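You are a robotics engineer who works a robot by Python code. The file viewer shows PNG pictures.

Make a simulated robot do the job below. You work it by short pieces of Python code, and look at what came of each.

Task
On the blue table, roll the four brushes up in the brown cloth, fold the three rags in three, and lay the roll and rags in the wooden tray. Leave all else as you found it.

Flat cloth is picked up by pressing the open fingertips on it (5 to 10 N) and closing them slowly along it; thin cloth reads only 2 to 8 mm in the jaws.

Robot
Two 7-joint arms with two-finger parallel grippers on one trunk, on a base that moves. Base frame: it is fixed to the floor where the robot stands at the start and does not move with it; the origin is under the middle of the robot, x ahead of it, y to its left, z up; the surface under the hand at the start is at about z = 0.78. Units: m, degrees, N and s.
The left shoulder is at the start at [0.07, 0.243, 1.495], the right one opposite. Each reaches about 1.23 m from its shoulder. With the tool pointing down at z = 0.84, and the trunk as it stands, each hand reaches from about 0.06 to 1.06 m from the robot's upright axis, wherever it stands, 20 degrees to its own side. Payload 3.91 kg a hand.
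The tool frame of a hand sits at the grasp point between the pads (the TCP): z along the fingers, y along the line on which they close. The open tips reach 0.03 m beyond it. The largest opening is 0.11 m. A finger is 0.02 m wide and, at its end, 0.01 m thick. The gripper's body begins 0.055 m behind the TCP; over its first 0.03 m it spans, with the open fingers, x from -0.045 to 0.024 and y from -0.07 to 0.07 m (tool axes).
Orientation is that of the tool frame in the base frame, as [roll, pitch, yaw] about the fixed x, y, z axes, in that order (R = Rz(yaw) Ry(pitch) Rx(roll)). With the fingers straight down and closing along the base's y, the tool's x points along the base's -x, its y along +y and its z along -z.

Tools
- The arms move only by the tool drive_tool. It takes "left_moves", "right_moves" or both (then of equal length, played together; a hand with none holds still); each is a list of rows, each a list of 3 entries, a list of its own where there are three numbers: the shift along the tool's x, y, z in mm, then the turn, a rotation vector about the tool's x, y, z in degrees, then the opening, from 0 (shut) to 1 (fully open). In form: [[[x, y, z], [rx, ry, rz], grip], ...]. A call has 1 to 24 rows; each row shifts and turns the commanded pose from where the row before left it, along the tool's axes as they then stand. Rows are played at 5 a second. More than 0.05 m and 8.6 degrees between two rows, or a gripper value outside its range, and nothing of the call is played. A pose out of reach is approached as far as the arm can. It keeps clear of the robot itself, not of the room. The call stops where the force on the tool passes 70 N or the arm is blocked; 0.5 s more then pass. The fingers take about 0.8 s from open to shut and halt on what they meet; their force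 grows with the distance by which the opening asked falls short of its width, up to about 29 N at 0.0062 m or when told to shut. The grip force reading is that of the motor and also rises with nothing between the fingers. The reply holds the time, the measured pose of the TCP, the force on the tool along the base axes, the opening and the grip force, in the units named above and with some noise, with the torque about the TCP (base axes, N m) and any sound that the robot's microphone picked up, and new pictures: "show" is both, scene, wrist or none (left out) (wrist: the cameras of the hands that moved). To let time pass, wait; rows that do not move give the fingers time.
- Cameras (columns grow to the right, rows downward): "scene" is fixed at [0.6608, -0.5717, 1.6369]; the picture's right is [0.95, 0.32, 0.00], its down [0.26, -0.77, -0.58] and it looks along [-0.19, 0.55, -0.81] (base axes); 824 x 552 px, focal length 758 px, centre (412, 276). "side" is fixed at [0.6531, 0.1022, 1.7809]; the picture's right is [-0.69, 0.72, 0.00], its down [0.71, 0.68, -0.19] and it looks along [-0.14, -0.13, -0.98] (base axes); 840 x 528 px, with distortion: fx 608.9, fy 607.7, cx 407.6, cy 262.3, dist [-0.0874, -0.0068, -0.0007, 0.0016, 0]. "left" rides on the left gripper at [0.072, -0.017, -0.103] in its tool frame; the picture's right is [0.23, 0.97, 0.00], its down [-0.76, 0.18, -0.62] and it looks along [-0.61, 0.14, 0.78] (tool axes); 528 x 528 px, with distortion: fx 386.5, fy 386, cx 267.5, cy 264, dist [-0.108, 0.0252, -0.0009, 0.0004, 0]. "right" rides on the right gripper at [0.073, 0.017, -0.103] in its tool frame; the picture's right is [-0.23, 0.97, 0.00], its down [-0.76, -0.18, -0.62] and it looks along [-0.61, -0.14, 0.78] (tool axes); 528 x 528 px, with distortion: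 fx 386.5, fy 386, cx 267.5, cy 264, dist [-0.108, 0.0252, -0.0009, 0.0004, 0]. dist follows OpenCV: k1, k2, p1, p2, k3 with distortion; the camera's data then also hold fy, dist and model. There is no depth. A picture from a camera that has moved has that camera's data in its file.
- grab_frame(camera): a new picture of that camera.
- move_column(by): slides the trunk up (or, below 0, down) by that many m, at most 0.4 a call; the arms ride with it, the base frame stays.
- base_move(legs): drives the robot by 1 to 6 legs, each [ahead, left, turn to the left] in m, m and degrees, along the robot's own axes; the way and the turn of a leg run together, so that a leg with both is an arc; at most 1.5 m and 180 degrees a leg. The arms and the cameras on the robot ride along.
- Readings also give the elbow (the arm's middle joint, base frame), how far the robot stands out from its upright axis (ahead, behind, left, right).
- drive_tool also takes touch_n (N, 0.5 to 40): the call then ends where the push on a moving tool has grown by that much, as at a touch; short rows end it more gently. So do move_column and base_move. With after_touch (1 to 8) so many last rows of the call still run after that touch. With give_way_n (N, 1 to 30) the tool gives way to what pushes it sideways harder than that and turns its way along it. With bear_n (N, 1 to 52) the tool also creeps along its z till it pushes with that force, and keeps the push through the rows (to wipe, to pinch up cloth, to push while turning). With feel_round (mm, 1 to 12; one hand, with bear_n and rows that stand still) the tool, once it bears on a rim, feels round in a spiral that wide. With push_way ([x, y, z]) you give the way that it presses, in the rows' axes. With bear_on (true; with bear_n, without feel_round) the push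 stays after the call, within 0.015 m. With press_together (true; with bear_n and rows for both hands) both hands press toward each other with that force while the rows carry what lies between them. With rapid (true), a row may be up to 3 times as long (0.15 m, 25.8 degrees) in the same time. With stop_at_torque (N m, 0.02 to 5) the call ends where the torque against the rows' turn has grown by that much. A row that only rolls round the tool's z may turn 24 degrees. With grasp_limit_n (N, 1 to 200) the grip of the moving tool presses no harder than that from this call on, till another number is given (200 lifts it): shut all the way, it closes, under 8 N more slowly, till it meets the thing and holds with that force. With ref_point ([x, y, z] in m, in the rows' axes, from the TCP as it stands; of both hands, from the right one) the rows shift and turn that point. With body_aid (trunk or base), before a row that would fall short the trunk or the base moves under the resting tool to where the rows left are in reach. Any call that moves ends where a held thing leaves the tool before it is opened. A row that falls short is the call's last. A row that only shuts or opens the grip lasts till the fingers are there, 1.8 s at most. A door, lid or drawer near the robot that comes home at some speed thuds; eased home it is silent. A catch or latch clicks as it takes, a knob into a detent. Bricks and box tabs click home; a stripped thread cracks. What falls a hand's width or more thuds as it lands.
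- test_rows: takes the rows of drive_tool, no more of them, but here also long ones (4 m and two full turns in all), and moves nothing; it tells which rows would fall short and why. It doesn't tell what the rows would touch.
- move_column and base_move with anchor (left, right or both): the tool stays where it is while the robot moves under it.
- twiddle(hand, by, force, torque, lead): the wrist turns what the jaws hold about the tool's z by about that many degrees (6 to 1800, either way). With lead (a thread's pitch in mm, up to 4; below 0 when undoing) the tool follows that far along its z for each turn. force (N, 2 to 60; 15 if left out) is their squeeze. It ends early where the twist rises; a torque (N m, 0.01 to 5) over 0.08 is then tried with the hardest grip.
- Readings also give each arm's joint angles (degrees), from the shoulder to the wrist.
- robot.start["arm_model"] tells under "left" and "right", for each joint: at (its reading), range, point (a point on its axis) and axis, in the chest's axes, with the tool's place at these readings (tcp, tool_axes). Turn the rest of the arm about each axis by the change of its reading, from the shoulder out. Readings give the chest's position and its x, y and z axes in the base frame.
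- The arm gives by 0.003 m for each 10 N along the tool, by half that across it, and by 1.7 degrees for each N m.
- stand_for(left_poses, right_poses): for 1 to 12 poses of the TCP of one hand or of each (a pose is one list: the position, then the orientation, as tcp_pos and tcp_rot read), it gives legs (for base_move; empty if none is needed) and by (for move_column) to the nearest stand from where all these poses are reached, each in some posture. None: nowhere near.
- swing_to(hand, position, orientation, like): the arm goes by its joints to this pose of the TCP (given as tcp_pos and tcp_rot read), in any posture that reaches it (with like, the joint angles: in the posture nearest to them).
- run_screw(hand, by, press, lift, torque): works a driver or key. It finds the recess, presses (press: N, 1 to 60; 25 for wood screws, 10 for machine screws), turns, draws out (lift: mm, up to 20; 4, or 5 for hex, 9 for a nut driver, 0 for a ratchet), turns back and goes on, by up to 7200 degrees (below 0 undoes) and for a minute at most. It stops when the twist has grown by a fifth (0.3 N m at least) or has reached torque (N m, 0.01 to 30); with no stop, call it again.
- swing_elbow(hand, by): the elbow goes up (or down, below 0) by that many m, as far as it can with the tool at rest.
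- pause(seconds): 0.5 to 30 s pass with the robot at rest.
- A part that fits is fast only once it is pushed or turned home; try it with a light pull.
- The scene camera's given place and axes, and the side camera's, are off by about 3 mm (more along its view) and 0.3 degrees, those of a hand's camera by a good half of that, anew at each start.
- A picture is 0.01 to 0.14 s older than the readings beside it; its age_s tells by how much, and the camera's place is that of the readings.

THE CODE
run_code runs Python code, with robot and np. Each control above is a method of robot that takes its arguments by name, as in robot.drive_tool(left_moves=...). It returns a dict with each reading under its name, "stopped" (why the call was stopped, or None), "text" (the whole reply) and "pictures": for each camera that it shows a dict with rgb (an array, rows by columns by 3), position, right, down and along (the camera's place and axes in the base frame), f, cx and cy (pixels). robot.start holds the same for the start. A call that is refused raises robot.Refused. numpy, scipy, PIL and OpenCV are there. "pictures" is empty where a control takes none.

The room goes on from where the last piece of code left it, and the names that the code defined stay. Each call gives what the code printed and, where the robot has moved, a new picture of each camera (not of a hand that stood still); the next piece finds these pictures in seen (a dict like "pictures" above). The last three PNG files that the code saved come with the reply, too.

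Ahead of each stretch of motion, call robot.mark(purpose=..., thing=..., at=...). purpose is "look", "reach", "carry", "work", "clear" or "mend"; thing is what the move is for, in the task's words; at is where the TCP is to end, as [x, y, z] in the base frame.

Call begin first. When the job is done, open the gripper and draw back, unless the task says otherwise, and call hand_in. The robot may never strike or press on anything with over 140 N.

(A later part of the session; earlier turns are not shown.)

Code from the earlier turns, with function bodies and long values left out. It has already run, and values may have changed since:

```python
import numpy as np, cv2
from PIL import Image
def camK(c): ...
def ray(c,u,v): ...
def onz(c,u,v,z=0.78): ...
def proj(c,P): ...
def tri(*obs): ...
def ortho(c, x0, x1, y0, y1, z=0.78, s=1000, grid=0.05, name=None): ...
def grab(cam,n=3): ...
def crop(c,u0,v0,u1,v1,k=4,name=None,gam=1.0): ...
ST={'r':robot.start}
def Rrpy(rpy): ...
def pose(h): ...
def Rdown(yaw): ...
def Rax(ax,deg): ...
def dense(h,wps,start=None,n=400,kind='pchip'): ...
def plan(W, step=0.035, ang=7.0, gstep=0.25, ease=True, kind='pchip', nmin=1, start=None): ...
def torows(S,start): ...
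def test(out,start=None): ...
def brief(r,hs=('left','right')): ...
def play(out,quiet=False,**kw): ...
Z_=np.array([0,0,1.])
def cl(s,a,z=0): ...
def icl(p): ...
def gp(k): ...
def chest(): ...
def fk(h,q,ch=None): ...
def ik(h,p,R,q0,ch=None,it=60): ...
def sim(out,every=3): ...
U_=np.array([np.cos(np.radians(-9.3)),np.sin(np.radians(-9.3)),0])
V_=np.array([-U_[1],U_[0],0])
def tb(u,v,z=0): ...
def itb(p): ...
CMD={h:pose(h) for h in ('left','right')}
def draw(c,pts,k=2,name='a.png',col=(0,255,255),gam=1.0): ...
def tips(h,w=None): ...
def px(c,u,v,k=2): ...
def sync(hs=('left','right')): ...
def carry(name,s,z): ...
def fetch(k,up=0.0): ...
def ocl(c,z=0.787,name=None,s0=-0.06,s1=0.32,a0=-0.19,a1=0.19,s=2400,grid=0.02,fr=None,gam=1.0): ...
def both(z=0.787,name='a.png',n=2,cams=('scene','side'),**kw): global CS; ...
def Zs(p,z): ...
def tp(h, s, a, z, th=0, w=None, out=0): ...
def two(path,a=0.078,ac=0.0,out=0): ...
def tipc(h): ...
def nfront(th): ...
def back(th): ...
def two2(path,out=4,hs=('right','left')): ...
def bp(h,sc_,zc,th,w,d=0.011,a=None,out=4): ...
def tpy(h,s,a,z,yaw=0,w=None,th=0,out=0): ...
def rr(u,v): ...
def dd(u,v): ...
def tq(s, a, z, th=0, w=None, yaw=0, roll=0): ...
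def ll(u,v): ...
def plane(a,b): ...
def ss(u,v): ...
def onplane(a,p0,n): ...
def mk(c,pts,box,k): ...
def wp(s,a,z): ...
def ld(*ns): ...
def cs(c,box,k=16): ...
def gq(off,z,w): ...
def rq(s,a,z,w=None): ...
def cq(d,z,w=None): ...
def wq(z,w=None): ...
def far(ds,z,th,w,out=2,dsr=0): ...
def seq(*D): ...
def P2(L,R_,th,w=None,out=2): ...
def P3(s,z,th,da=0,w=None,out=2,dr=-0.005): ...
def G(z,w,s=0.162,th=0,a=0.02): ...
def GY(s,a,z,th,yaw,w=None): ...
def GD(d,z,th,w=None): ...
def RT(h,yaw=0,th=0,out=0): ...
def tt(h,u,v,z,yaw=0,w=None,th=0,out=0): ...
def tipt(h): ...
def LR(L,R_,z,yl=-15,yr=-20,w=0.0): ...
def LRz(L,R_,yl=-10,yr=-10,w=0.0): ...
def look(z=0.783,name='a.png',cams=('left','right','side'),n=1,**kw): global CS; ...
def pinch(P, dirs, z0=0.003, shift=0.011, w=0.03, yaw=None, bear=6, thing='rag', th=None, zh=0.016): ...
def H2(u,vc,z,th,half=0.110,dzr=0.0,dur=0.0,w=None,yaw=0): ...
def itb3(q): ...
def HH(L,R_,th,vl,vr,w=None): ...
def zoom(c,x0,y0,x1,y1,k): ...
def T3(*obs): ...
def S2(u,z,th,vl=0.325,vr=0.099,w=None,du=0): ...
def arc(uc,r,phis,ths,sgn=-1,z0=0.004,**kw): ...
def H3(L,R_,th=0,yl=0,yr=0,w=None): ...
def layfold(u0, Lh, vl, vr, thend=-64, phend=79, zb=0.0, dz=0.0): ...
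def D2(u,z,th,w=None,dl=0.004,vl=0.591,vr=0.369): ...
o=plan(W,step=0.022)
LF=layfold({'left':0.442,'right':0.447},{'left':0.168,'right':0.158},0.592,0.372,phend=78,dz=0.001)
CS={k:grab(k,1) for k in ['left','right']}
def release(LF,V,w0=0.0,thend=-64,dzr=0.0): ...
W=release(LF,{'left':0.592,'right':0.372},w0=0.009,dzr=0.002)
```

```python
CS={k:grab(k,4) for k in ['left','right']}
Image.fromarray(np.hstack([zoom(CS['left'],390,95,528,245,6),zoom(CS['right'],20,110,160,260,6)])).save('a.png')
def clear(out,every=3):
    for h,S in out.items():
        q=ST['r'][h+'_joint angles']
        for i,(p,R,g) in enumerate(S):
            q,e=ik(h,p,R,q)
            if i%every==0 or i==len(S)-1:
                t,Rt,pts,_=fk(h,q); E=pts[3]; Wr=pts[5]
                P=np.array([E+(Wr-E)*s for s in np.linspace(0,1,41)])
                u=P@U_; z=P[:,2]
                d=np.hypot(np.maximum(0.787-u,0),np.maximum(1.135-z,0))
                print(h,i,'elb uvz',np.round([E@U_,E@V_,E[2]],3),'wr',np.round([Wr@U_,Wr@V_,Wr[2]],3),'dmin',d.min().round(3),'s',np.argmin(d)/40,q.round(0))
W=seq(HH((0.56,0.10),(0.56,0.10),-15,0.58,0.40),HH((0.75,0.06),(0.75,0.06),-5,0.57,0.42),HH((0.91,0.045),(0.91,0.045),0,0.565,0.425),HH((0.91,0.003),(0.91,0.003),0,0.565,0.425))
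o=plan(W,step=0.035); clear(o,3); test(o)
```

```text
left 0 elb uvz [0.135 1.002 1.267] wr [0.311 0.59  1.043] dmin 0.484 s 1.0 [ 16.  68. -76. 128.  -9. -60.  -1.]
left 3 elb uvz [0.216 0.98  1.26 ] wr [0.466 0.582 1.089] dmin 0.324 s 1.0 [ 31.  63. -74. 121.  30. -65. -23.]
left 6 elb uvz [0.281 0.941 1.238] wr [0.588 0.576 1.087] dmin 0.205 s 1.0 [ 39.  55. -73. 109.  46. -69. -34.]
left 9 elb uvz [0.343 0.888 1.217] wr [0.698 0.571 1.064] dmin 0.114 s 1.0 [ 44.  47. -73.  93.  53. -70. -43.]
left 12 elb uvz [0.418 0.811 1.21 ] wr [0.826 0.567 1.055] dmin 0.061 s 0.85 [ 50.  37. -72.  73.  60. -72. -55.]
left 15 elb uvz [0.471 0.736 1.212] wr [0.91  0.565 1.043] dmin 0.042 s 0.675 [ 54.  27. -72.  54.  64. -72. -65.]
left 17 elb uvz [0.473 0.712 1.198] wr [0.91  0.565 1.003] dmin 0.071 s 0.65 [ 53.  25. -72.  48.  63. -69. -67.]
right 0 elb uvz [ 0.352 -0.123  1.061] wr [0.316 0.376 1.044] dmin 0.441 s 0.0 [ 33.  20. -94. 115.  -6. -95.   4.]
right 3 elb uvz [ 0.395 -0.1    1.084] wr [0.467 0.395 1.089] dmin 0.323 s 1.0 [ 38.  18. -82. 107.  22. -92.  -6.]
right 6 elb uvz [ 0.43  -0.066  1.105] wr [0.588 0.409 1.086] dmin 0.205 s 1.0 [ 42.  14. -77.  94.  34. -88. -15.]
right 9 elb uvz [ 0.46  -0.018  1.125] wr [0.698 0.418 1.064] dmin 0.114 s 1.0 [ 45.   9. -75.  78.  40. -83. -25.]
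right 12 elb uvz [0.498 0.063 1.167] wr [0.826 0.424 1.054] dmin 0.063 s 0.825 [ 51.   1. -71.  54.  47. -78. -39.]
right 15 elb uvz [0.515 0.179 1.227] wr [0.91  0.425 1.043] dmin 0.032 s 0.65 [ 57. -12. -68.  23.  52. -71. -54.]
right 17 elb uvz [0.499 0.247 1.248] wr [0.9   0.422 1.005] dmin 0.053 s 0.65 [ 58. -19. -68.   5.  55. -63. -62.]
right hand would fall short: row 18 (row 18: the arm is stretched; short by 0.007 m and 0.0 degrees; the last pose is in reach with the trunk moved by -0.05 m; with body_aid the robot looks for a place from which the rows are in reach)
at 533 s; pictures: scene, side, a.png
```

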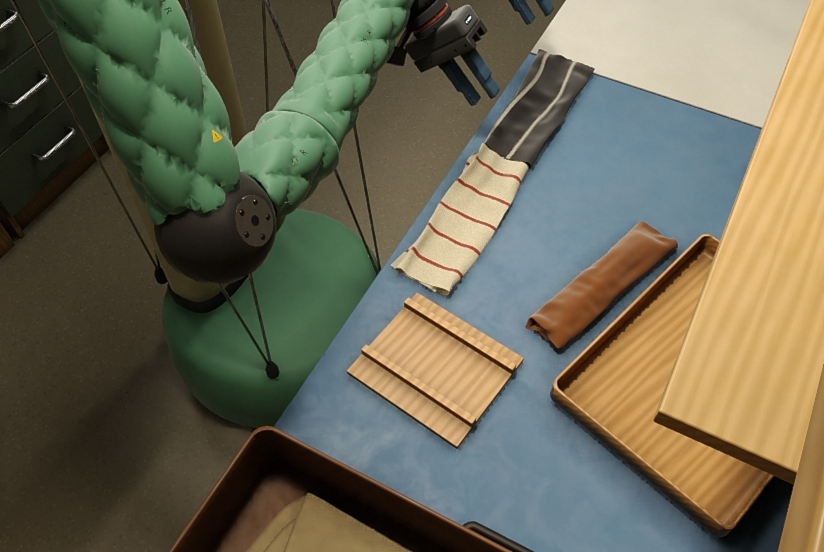

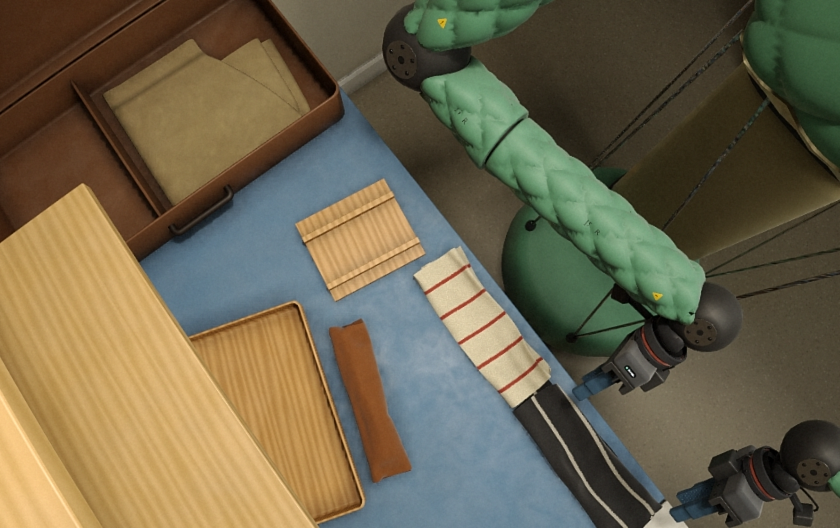

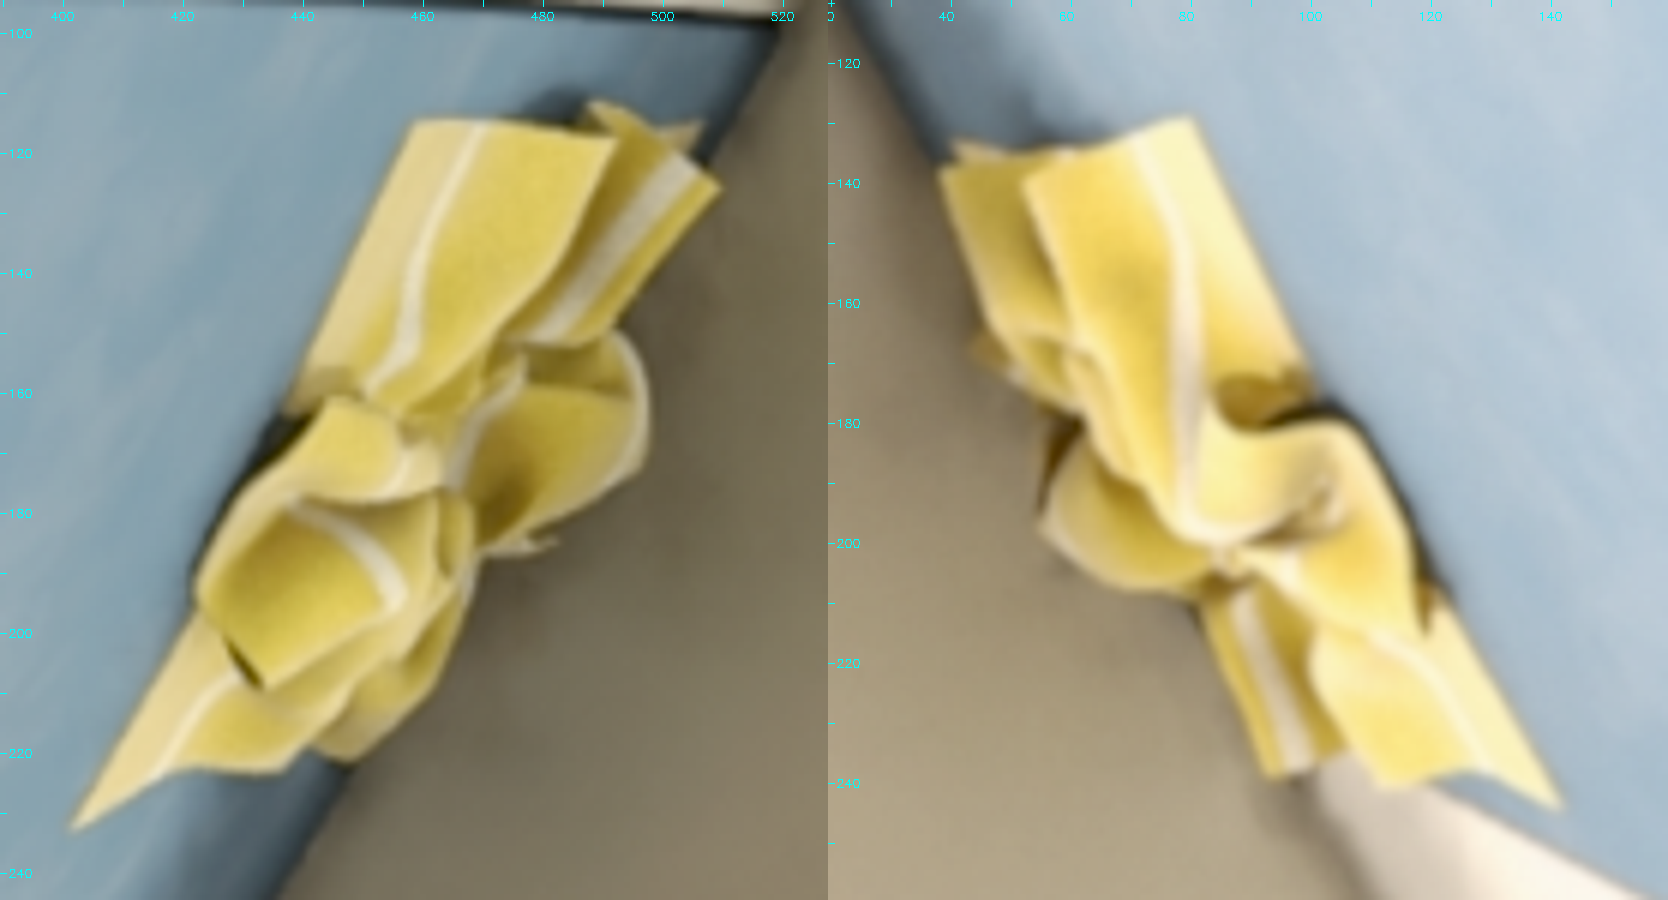

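```python
for n,(a,b) in {'NL':((458,115),(142,244)),'L stripe1':((470,115),(129,238)),'L crest':((492,118),(112,240)),'L crest2':((509,125),(93,239)),'L stripe':((503,121),(99,238)),'NR':((401,233),(80,129)),'R stripe1':((415,224),(71,132)),'R crest':((436,223),(52,140)),'R crest2':((448,221),(38,138))}.items():
    print(n,T3((CS['left'],*a),(CS['right'],*b)),tri((CS['left'],*a),(CS['right'],*b))[1])
def clear2(out,every=3,dz=0.0,dv=0.0,du=0.0,q0=None):
    c,Rc=chest(); ch=(c+dz*Z_+dv*V_+du*U_,Rc)
    for h,S in out.items():
        q=(q0 or {}).get(h,ST['r'][h+'_joint angles'])
        for i,(p,R,g) in enumerate(S):
            q,e=ik(h,p,R,q,ch)
            if i%every==0 or i==len(S)-1:
                t,Rt,pts,_=fk(h,q,ch); E=pts[3]; Wr=pts[5]
                P=np.array([E+(Wr-E)*s for s in np.linspace(0,1,41)])
                u=P@U_; z=P[:,2]
                d=np.hypot(np.maximum(0.787-u,0),np.maximum(1.135-z,0))
                print(h,i,'elb',np.round([E@U_,E@V_,E[2]],3),'wr',np.round([Wr@U_,Wr@V_,Wr[2]],3),'dmin',d.min().round(3),'s',np.argmin(d)/40,q.round(0),round(e,3))
for dz in (-0.10,-0.15):
    print(dz); clear2(o,5,dz=dz)
```

```text
NL [ 0.8358  0.5815 -0.0028] [0.0011, 0.0011]
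L stripe1 [ 0.8746  0.5814 -0.0019] [0.0012, 0.0012]
L crest [0.9081 0.5844 0.0149] [0.0002, 0.0002]
L crest2 [0.9422 0.5808 0.0317] [0.0009, 0.0009]
L stripe [0.9371 0.5828 0.0233] [0.0011, 0.0011]
NR [ 0.8446  0.4002 -0.0018] [0.0007, 0.0007]
R stripe1 [ 0.8839  0.4063 -0.0019] [0.0007, 0.0007]
R crest [0.9184 0.4114 0.0165] [0.0008, 0.0008]
R crest2 [0.959  0.4082 0.0219] [0.0013, 0.0013]
-0.1
left 0 elb [0.134 1.024 1.219] wr [0.311 0.59  1.043] dmin 0.484 s 1.0 [ 19.  73. -73. 139.  -2. -64.  -5.] 0.0
left 5 elb [0.256 0.974 1.179] wr [0.55  0.578 1.092] dmin 0.241 s 1.0 [ 39.  61. -68. 121.  48. -76. -31.] 0.0
left 10 elb [0.36  0.892 1.14 ] wr [0.735 0.57  1.059] dmin 0.092 s 1.0 [ 47.  47. -68.  96.  58. -79. -45.] 0.0
left 15 elb [0.466 0.775 1.14 ] wr [0.91  0.565 1.043] dmin 0.064 s 0.7 [ 56.  32. -68.  65.  63. -81. -61.] 0.0
left 17 elb [0.466 0.761 1.126] wr [0.91  0.565 1.003] dmin 0.095 s 0.675 [ 55.  30. -68.  61.  62. -78. -62.] 0.0
right 0 elb [ 0.375 -0.116  0.974] wr [0.316 0.376 1.044] dmin 0.442 s 0.0 [  36.   20.  -90.  124.   -2. -105.    0.] 0.0
right 5 elb [ 0.429 -0.073  1.005] wr [0.549 0.405 1.092] dmin 0.242 s 1.0 [  41.   15.  -72.  107.   33. -100.  -14.] 0.0
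right 10 elb [ 0.478 -0.009  1.044] wr [0.735 0.42  1.059] dmin 0.092 s 1.0 [ 47.   8. -67.  80.  42. -92. -28.] 0.0
right 15 elb [0.53  0.109 1.123] wr [0.91  0.425 1.043] dmin 0.065 s 0.65 [ 57.  -4. -64.  43.  48. -84. -47.] 0.0
right 17 elb [0.523 0.129 1.118] wr [0.91  0.425 1.003] dmin 0.092 s 0.625 [ 57.  -7. -64.  37.  48. -80. -49.] 0.0
-0.15
left 0 elb [0.132 1.032 1.196] wr [0.311 0.59  1.043] dmin 0.484 s 1.0 [ 22.  76. -71. 144.   3. -67.  -6.] 0.0
left 5 elb [0.257 0.981 1.144] wr [0.55  0.578 1.092] dmin 0.241 s 1.0 [ 41.  62. -65. 125.  51. -80. -31.] 0.0
left 10 elb [0.361 0.9   1.104] wr [0.735 0.57  1.059] dmin 0.092 s 1.0 [ 49.  48. -65.  99.  60. -83. -44.] 0.0
left 15 elb [0.466 0.789 1.105] wr [0.91  0.565 1.043] dmin 0.074 s 0.7 [ 57.  34. -66.  69.  63. -85. -59.] 0.0
left 17 elb [0.465 0.777 1.09 ] wr [0.91  0.565 1.003] dmin 0.106 s 0.675 [ 56.  32. -67.  66.  62. -82. -61.] 0.0
right 0 elb [ 0.389 -0.106  0.931] wr [0.316 0.376 1.044] dmin 0.447 s 0.0 [  37.   19.  -88.  128.    0. -110.   -1.] 0.0
right 5 elb [ 0.435 -0.063  0.958] wr [0.549 0.405 1.092] dmin 0.242 s 1.0 [  41.   14.  -68.  110.   34. -106.  -14.] 0.0
right 10 elb [ 0.482 -0.008  0.998] wr [0.735 0.42  1.059] dmin 0.092 s 1.0 [ 48.   8. -64.  84.  42. -98. -28.] 0.0
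right 15 elb [0.535 0.095 1.078] wr [0.91  0.425 1.043] dmin 0.08 s 0.65 [ 58.  -3. -61.  49.  47. -89. -46.] 0.0
right 17 elb [0.528 0.108 1.07 ] wr [0.91  0.425 1.003] dmin 0.109 s 0.625 [ 57.  -4. -62.  45.  46. -85. -47.] 0.0
at 533 s; pictures: none, as the robot has not moved
```

```python
sync()
W=seq(HH((0.50,0.125),(0.50,0.125),-28,0.585,0.39,w=0.03),HH((0.70,0.145),(0.70,0.145),-10,0.566,0.425,w=0.03))
o=plan(W,step=0.04); test(o)
robot.mark(purpose='reach',thing='yellow rag',at=list(tt('left',0.90,0.564,0.04)[0]))
r=play(o,quiet=True)
r=robot.move_column(by=-0.10); ST['r']=r; brief(r,('left','right')); sync()
print(tipt('left'),tipt('right'))
W=seq(HH((0.80,0.043),(0.80,0.043),-10,0.564,0.428),HH((0.895,0.040),(0.905,0.040),-8,0.564,0.430))
o=plan(W,step=0.03); clear2(o,2); test(o)
```

```text
every row is in reach
t 538.1 stopped: None
  left pos [0.7775, 0.4461, 0.8546] rot [170.1, 0.0, 80.8] F [-0.8, 0.1, 0.7] w 0.0296 gf 0.0 elb [0.468, 0.86, 1.153] q [44.7, 53.0, -71.0, 106.7, 51.0, -73.9, -36.6]
  right pos [0.7546, 0.3064, 0.8553] rot [-169.8, -0.1, -99.6] F [0.0, 0.0, -0.3] w 0.029 gf 0.0 elb [0.454, -0.118, 1.03] q [45.8, 11.4, -73.0, 91.1, 36.7, -91.7, -19.0]
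[0.7003 0.5659 0.045 ] [0.7005 0.4242 0.0458]
left 0 elb [0.336 0.916 1.146] wr [0.678 0.566 1.041] dmin 0.144 s 1.0 [ 46.  51. -71. 103.  52. -74. -39.] 0.0
left 2 elb [0.366 0.891 1.141] wr [0.732 0.564 1.04 ] dmin 0.11 s 1.0 [ 48.  47. -71.  96.  54. -74. -43.] 0.0
left 4 elb [0.396 0.864 1.138] wr [0.783 0.564 1.039] dmin 0.094 s 0.95 [ 50.  44. -70.  88.  55. -73. -47.] 0.0
left 6 elb [0.426 0.833 1.138] wr [0.836 0.564 1.038] dmin 0.082 s 0.825 [ 53.  39. -70.  80.  57. -73. -52.] 0.0
left 8 elb [0.443 0.814 1.139] wr [0.864 0.564 1.038] dmin 0.076 s 0.775 [ 54.  37. -70.  75.  59. -74. -54.] 0.0
right 0 elb [ 0.473 -0.032  1.035] wr [0.676 0.425 1.042] dmin 0.145 s 1.0 [ 47.  11. -73.  88.  38. -90. -21.] 0.0
right 2 elb [ 0.489 -0.011  1.051] wr [0.73  0.427 1.04 ] dmin 0.11 s 1.0 [ 49.   8. -71.  80.  39. -87. -26.] 0.0
right 4 elb [0.505 0.014 1.069] wr [0.785 0.429 1.039] dmin 0.096 s 0.975 [ 51.   6. -70.  71.  41. -84. -30.] 0.0
right 6 elb [0.521 0.049 1.091] wr [0.842 0.43  1.038] dmin 0.087 s 0.775 [ 54.   2. -69.  60.  43. -81. -36.] 0.0
right 8 elb [0.53  0.074 1.106] wr [0.874 0.43  1.038] dmin 0.078 s 0.7 [ 56.  -1. -68.  53.  44. -80. -40.] 0.0
every row is in reach
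at 538 s; pictures: scene, right, left, side
```

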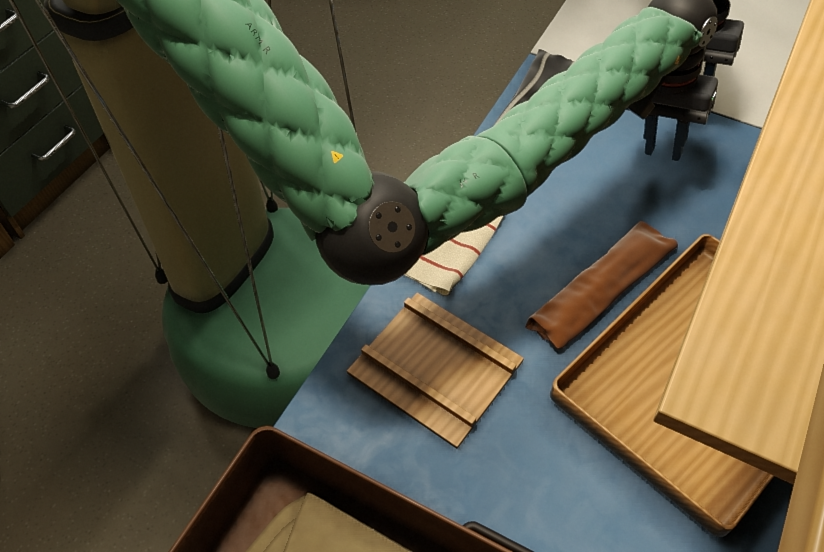

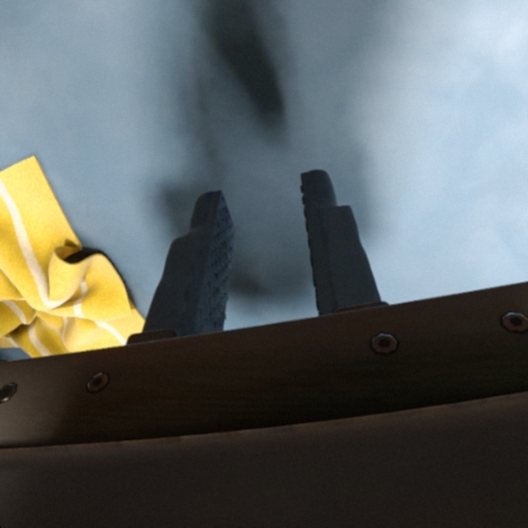

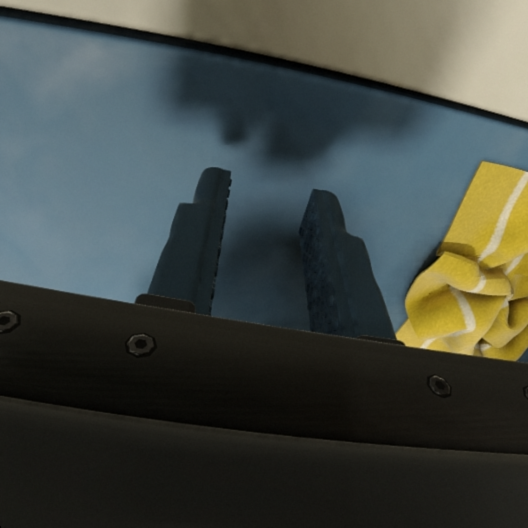

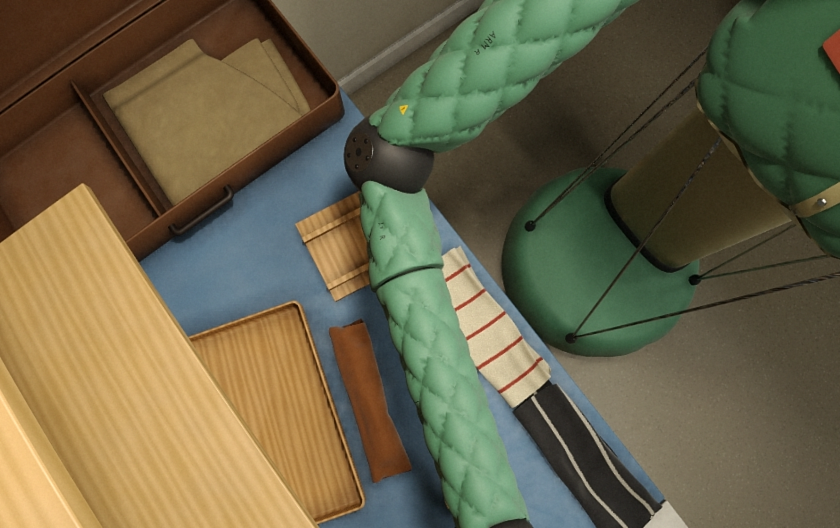

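```python
robot.mark(purpose='reach',thing='yellow rag',at=list(W['left'][-1][0]))
C0={k:grab(k,2) for k in ['left','right']}
r=play(o)
look(0.783,'a.png',cams=('left','right'),n=2,s0=0.81,s1=1.07,a0=0.37,a1=0.63,grid=0.01,gam=1.0)
clear2({h:[(CMD[h][0],CMD[h][1],0)] for h in CMD})
```

```text
err left [ 0.1 -0.2  0.5] 0.14
  err right [ 1.6  0.3 -0.2] 0.22
t 541.0 stopped: None
  left pos [0.9704, 0.4124, 0.8502] rot [172.1, -0.1, 80.7] F [-0.4, 0.4, 0.6] w 0.0296 gf 0.0 elb [0.563, 0.739, 1.144] q [54.1, 38.1, -69.7, 77.4, 58.3, -74.3, -52.9]
  right pos [0.9601, 0.2791, 0.8495] rot [-172.1, 0.0, -99.1] F [0.1, 0.0, -0.3] w 0.029 gf 0.1 elb [0.53, -0.025, 1.101] q [55.5, 0.4, -67.7, 56.3, 43.4, -81.1, -38.9]
  > left joints allow a turn about the tool's z of: [120.0, -280.0]
  > right joints allow a turn about the tool's z of: [230.0, -140.0]
left 0 elb [0.444 0.817 1.138] wr [0.864 0.564 1.038] dmin 0.077 s 0.775 [ 54.  37. -70.  75.  59. -74. -54.] 0.0
right 0 elb [0.53  0.072 1.101] wr [0.874 0.43  1.038] dmin 0.08 s 0.7 [ 56.  -0. -68.  54.  44. -80. -40.] 0.0
at 541 s; pictures: scene, right, left, side, a.png
```

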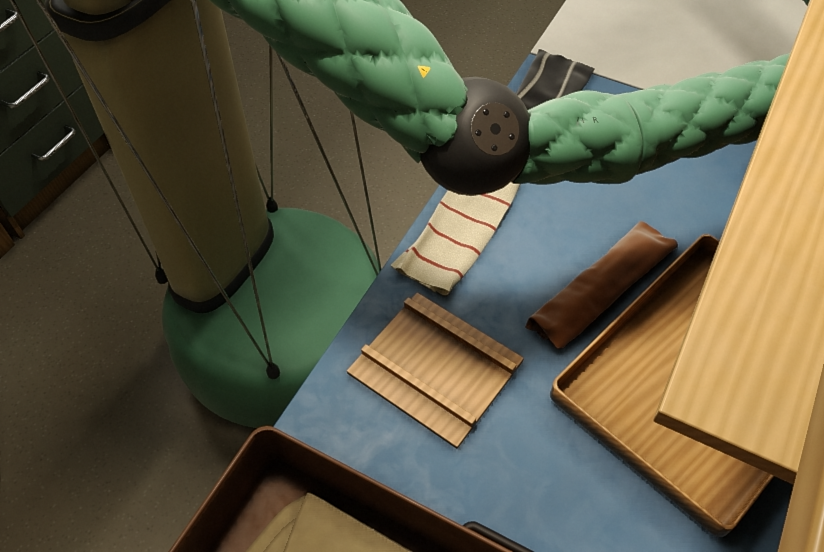

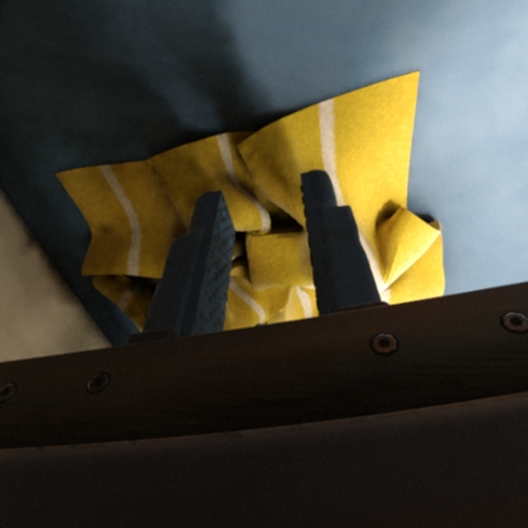

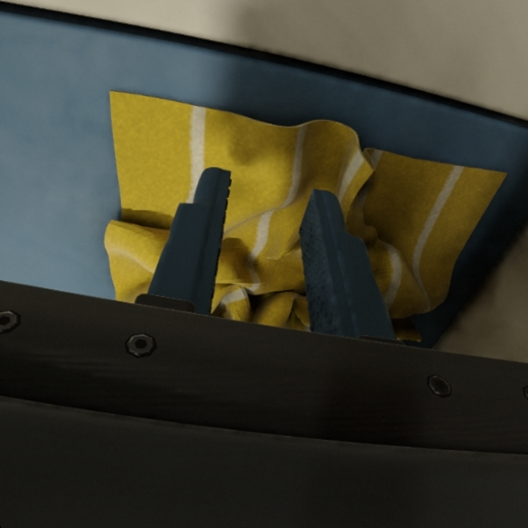

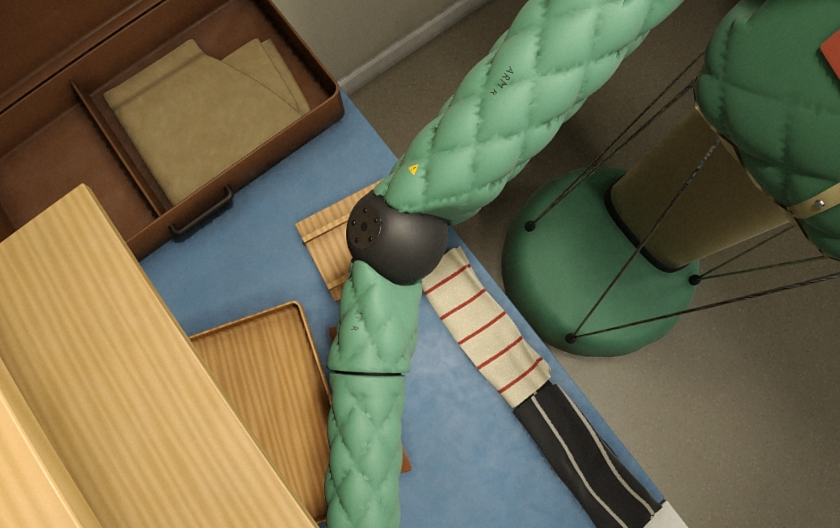

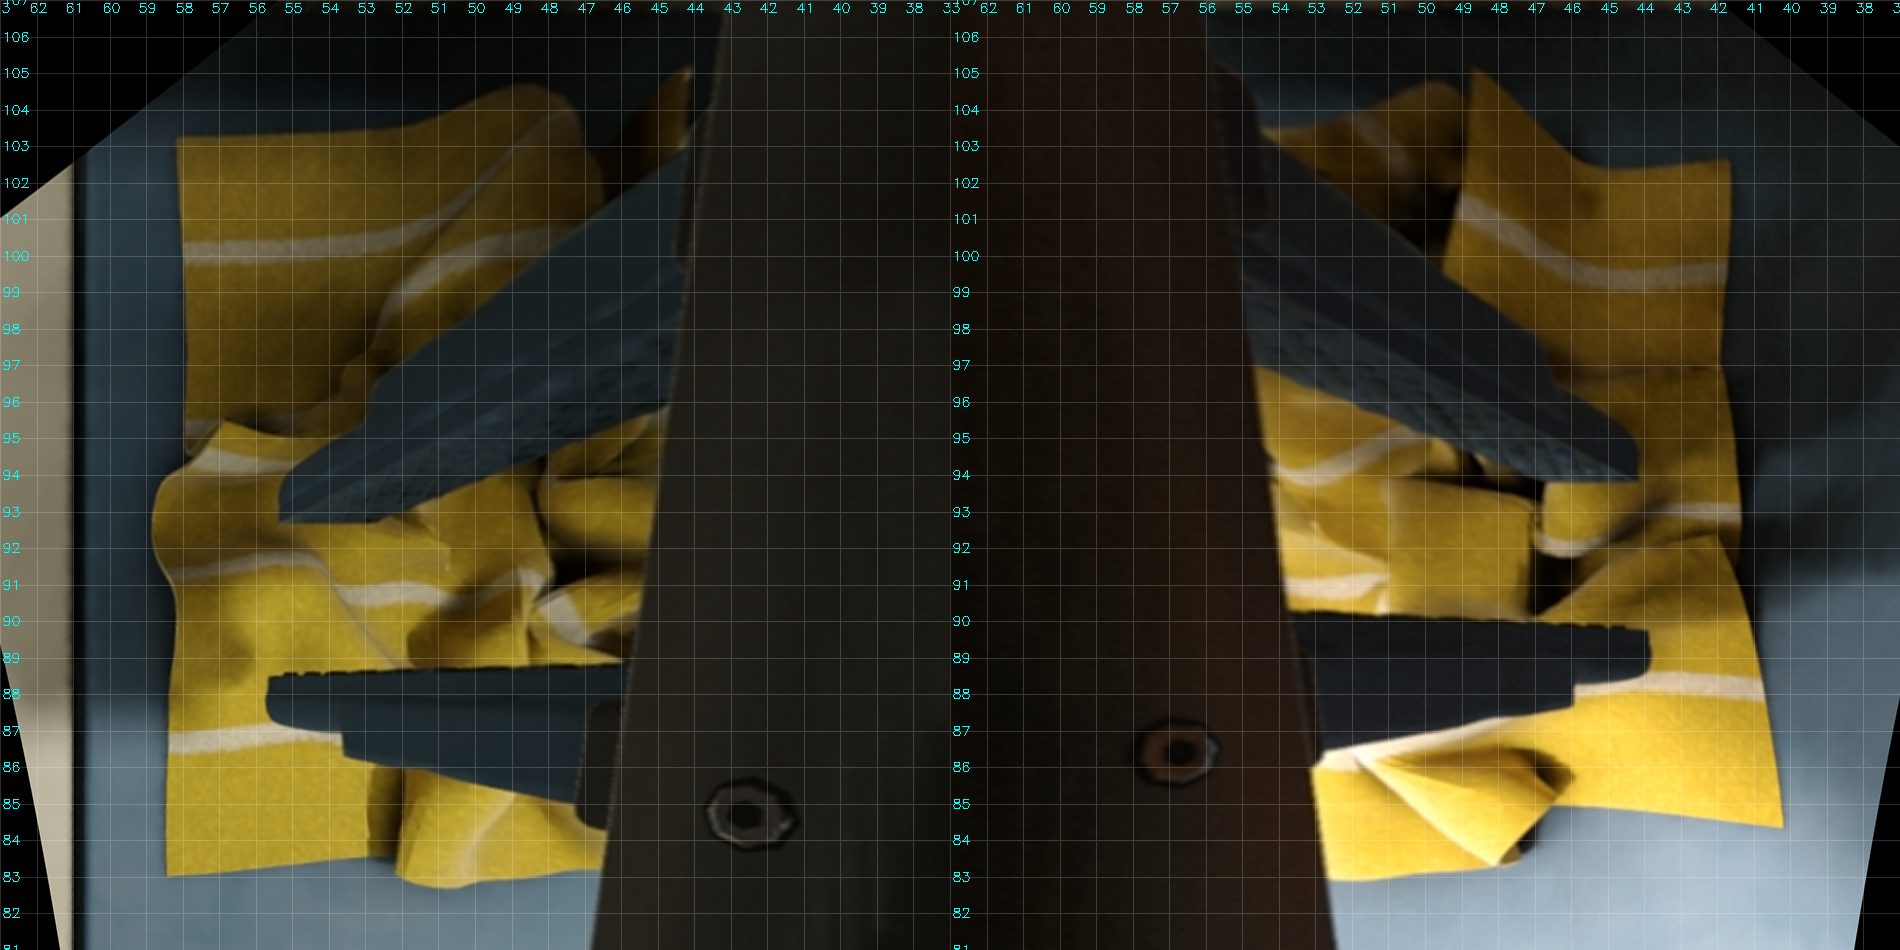

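```python
sync()
W={'left':[tt('left',0.897,0.565,0.020,yaw=1,w=0.040,th=-4),tt('left',0.900,0.565,0.0035,yaw=2,w=0.042,th=-1)],
   'right':[tt('right',0.905,0.431,0.024,yaw=6,w=0.046,th=-4),tt('right',0.903,0.430,0.005,yaw=9,w=0.048,th=-2)]}
robot.mark(purpose='reach',thing='yellow rag',at=list(W['left'][-1][0]))
r=play(plan(W,step=0.012,gstep=0.09))
print(tipt('left'),tipt('right'))
CS={k:grab(k,2) for k in ['left','right']}
Image.fromarray(np.hstack([zoom(CS['left'],130,70,430,330,3),zoom(CS['right'],110,70,410,330,3)])).save('a.png')
```

```text
err left [-0.4 -0.3  0.6] 0.4
  err right [0.3 0.3 0.1] 0.24
t 542.7 stopped: None
  left pos [0.9786, 0.4119, 0.8141] rot [179.0, 0.4, 82.7] F [-0.7, -0.2, 0.9] w 0.0417 gf 0.1 elb [0.574, 0.705, 1.132] q [54.1, 34.1, -69.5, 68.7, 62.3, -77.0, -56.3]
  right pos [0.9599, 0.2787, 0.8151] rot [-178.1, 0.1, -90.5] F [-0.1, 0.1, -0.4] w 0.0463 gf 0.0 elb [0.533, 0.002, 1.103] q [55.7, -2.5, -67.6, 47.9, 48.0, -80.6, -52.0]
  > left joints allow a turn about the tool's z of: [110.0, -280.0]
  > right joints allow a turn about the tool's z of: [240.0, -120.0]
[0.8997 0.5644 0.0041] [0.9032 0.4304 0.0051]
at 543 s; pictures: scene, right, left, side, a.png
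```

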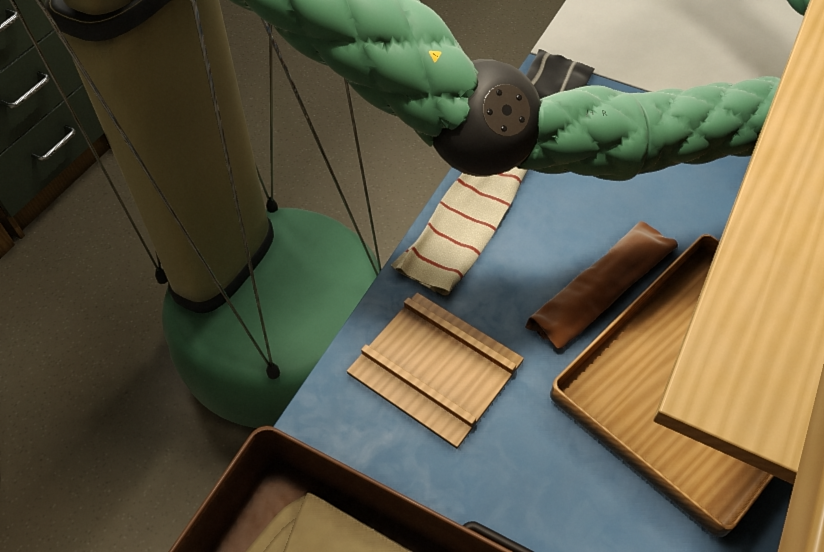

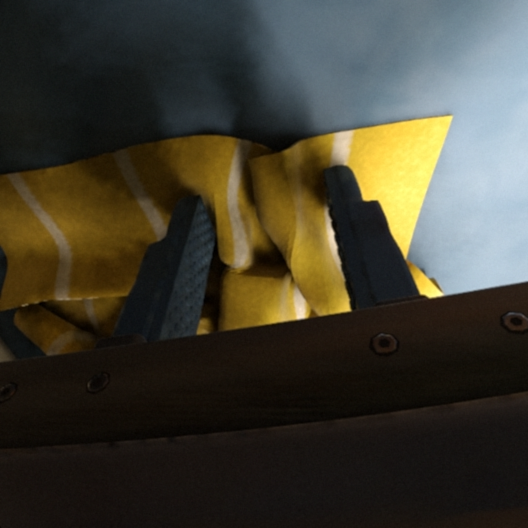

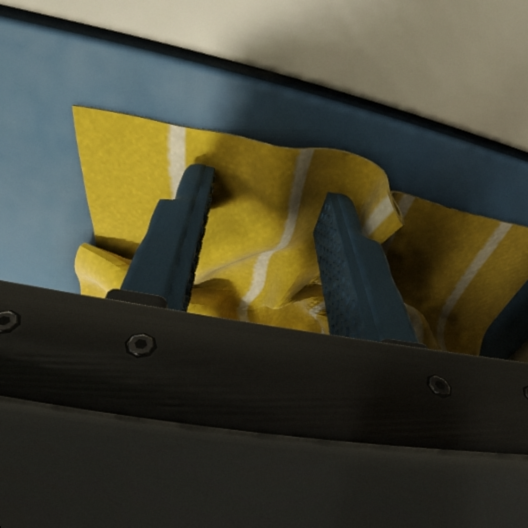

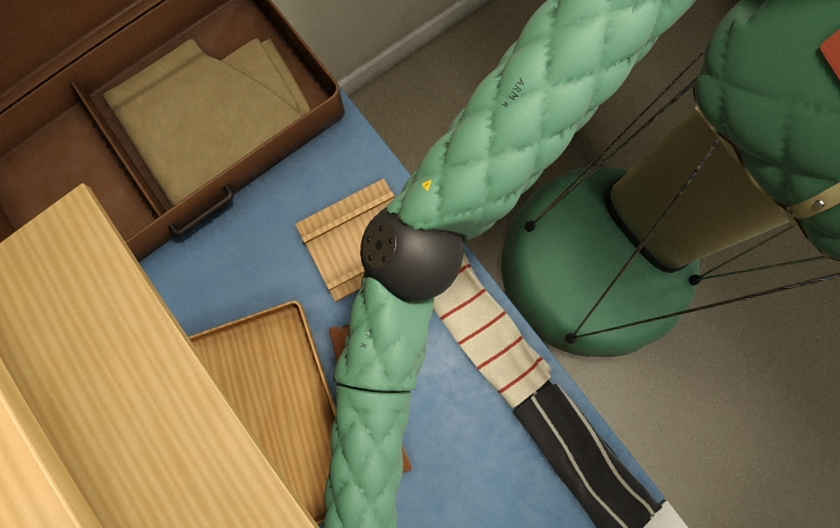

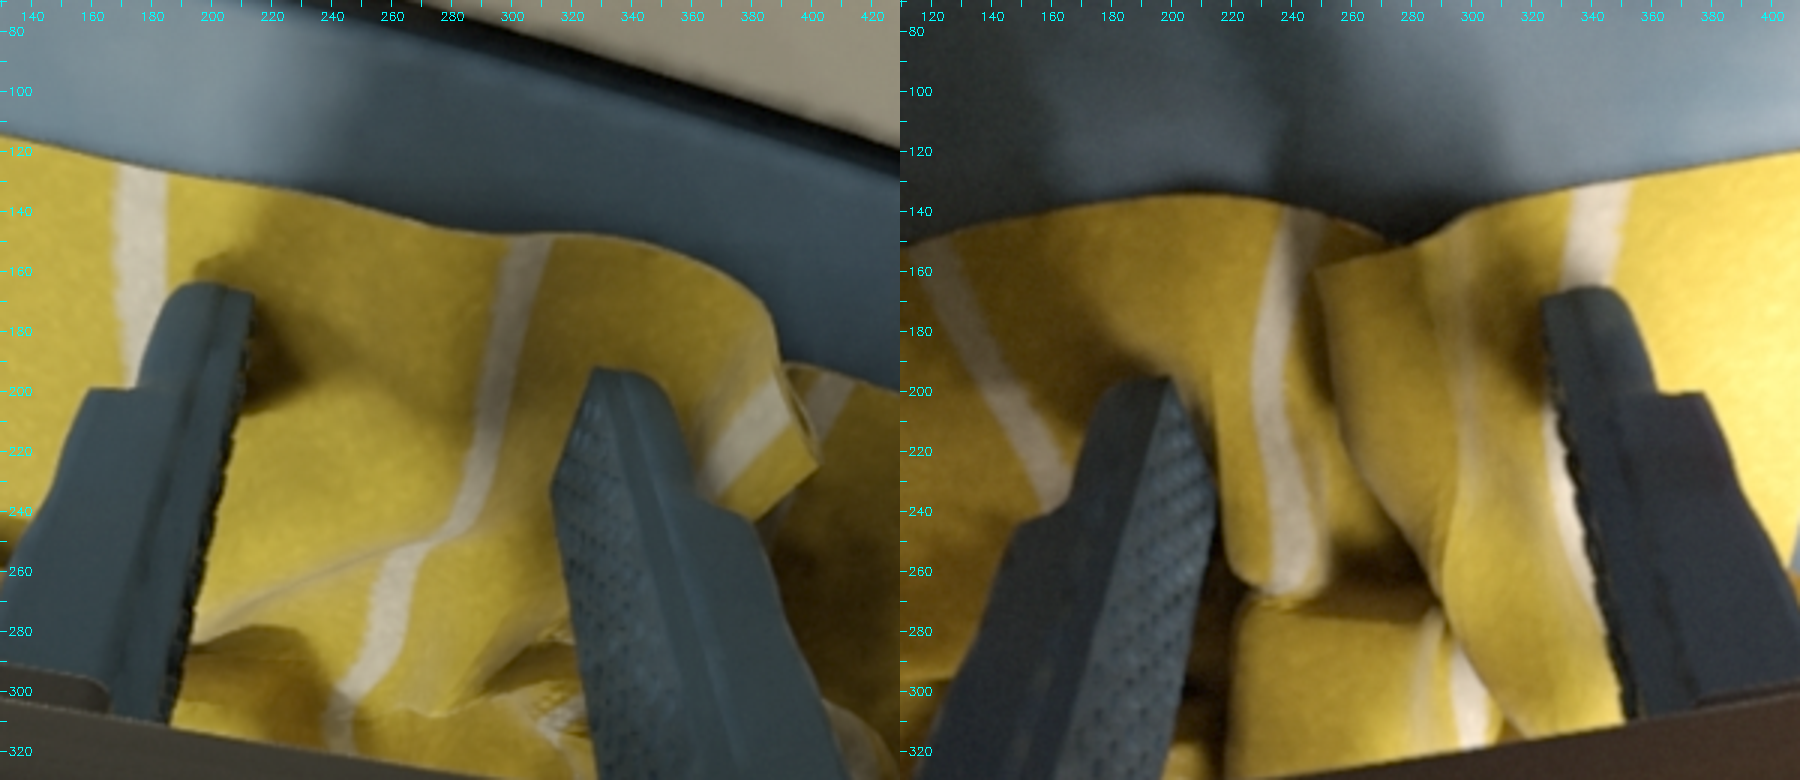

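```python
sync()
d=Rax(Z_,9).apply(U_)
r=play(plan({'left':[(CMD['left'][0]-0.002*Z_,None,None)],'right':[(CMD['right'][0]-0.003*Z_,RT('right',9,0,0),None)]},ease=False),quiet=True)
sync()
robot.mark(purpose='work',thing='yellow rag',at=list(CMD['right'][0]-0.03*d))
r=play(plan({'left':[(CMD['left'][0],None,0.0)],'right':[(CMD['right'][0]-0.030*d,None,0.107)]},ease=False,nmin=8),bear_n=6.5)
for h in ('left','right'): print(h,tipt(h))
CMD['left']=(CMD['left'][0]-0.0025*Z_,CMD['left'][1])
look(0.782,'a.png',cams=('left','right'),n=2,s0=0.76,s1=1.04,a0=0.35,a1=0.63,grid=0.01,gam=0.9)
```

```text
err left [ 0.  -0.9  0.8] 0.24
  err right [ 0.1  1.4 -1.2] 0.5
t 545.9 stopped: None
  left pos [0.9789, 0.4113, 0.8129] rot [178.9, 0.2, 82.6] F [-1.0, 1.6, 9.6] w 0.0036 gf 28.7 elb [0.575, 0.702, 1.131] q [54.0, 33.7, -69.5, 68.1, 62.1, -76.9, -56.7]
  right pos [0.9295, 0.2797, 0.8113] rot [179.9, -0.2, -90.1] F [1.6, -0.1, 6.4] w 0.1067 gf 0.0 elb [0.522, -0.015, 1.088] q [53.8, -0.6, -67.7, 53.0, 48.0, -83.7, -50.1]
  > left joints allow a turn about the tool's z of: [110.0, -280.0]
  > right joints allow a turn about the tool's z of: [240.0, -120.0]
left [0.9001 0.564  0.0029]
right [0.872  0.4261 0.0013]
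at 546 s; pictures: scene, right, left, side, a.png
```

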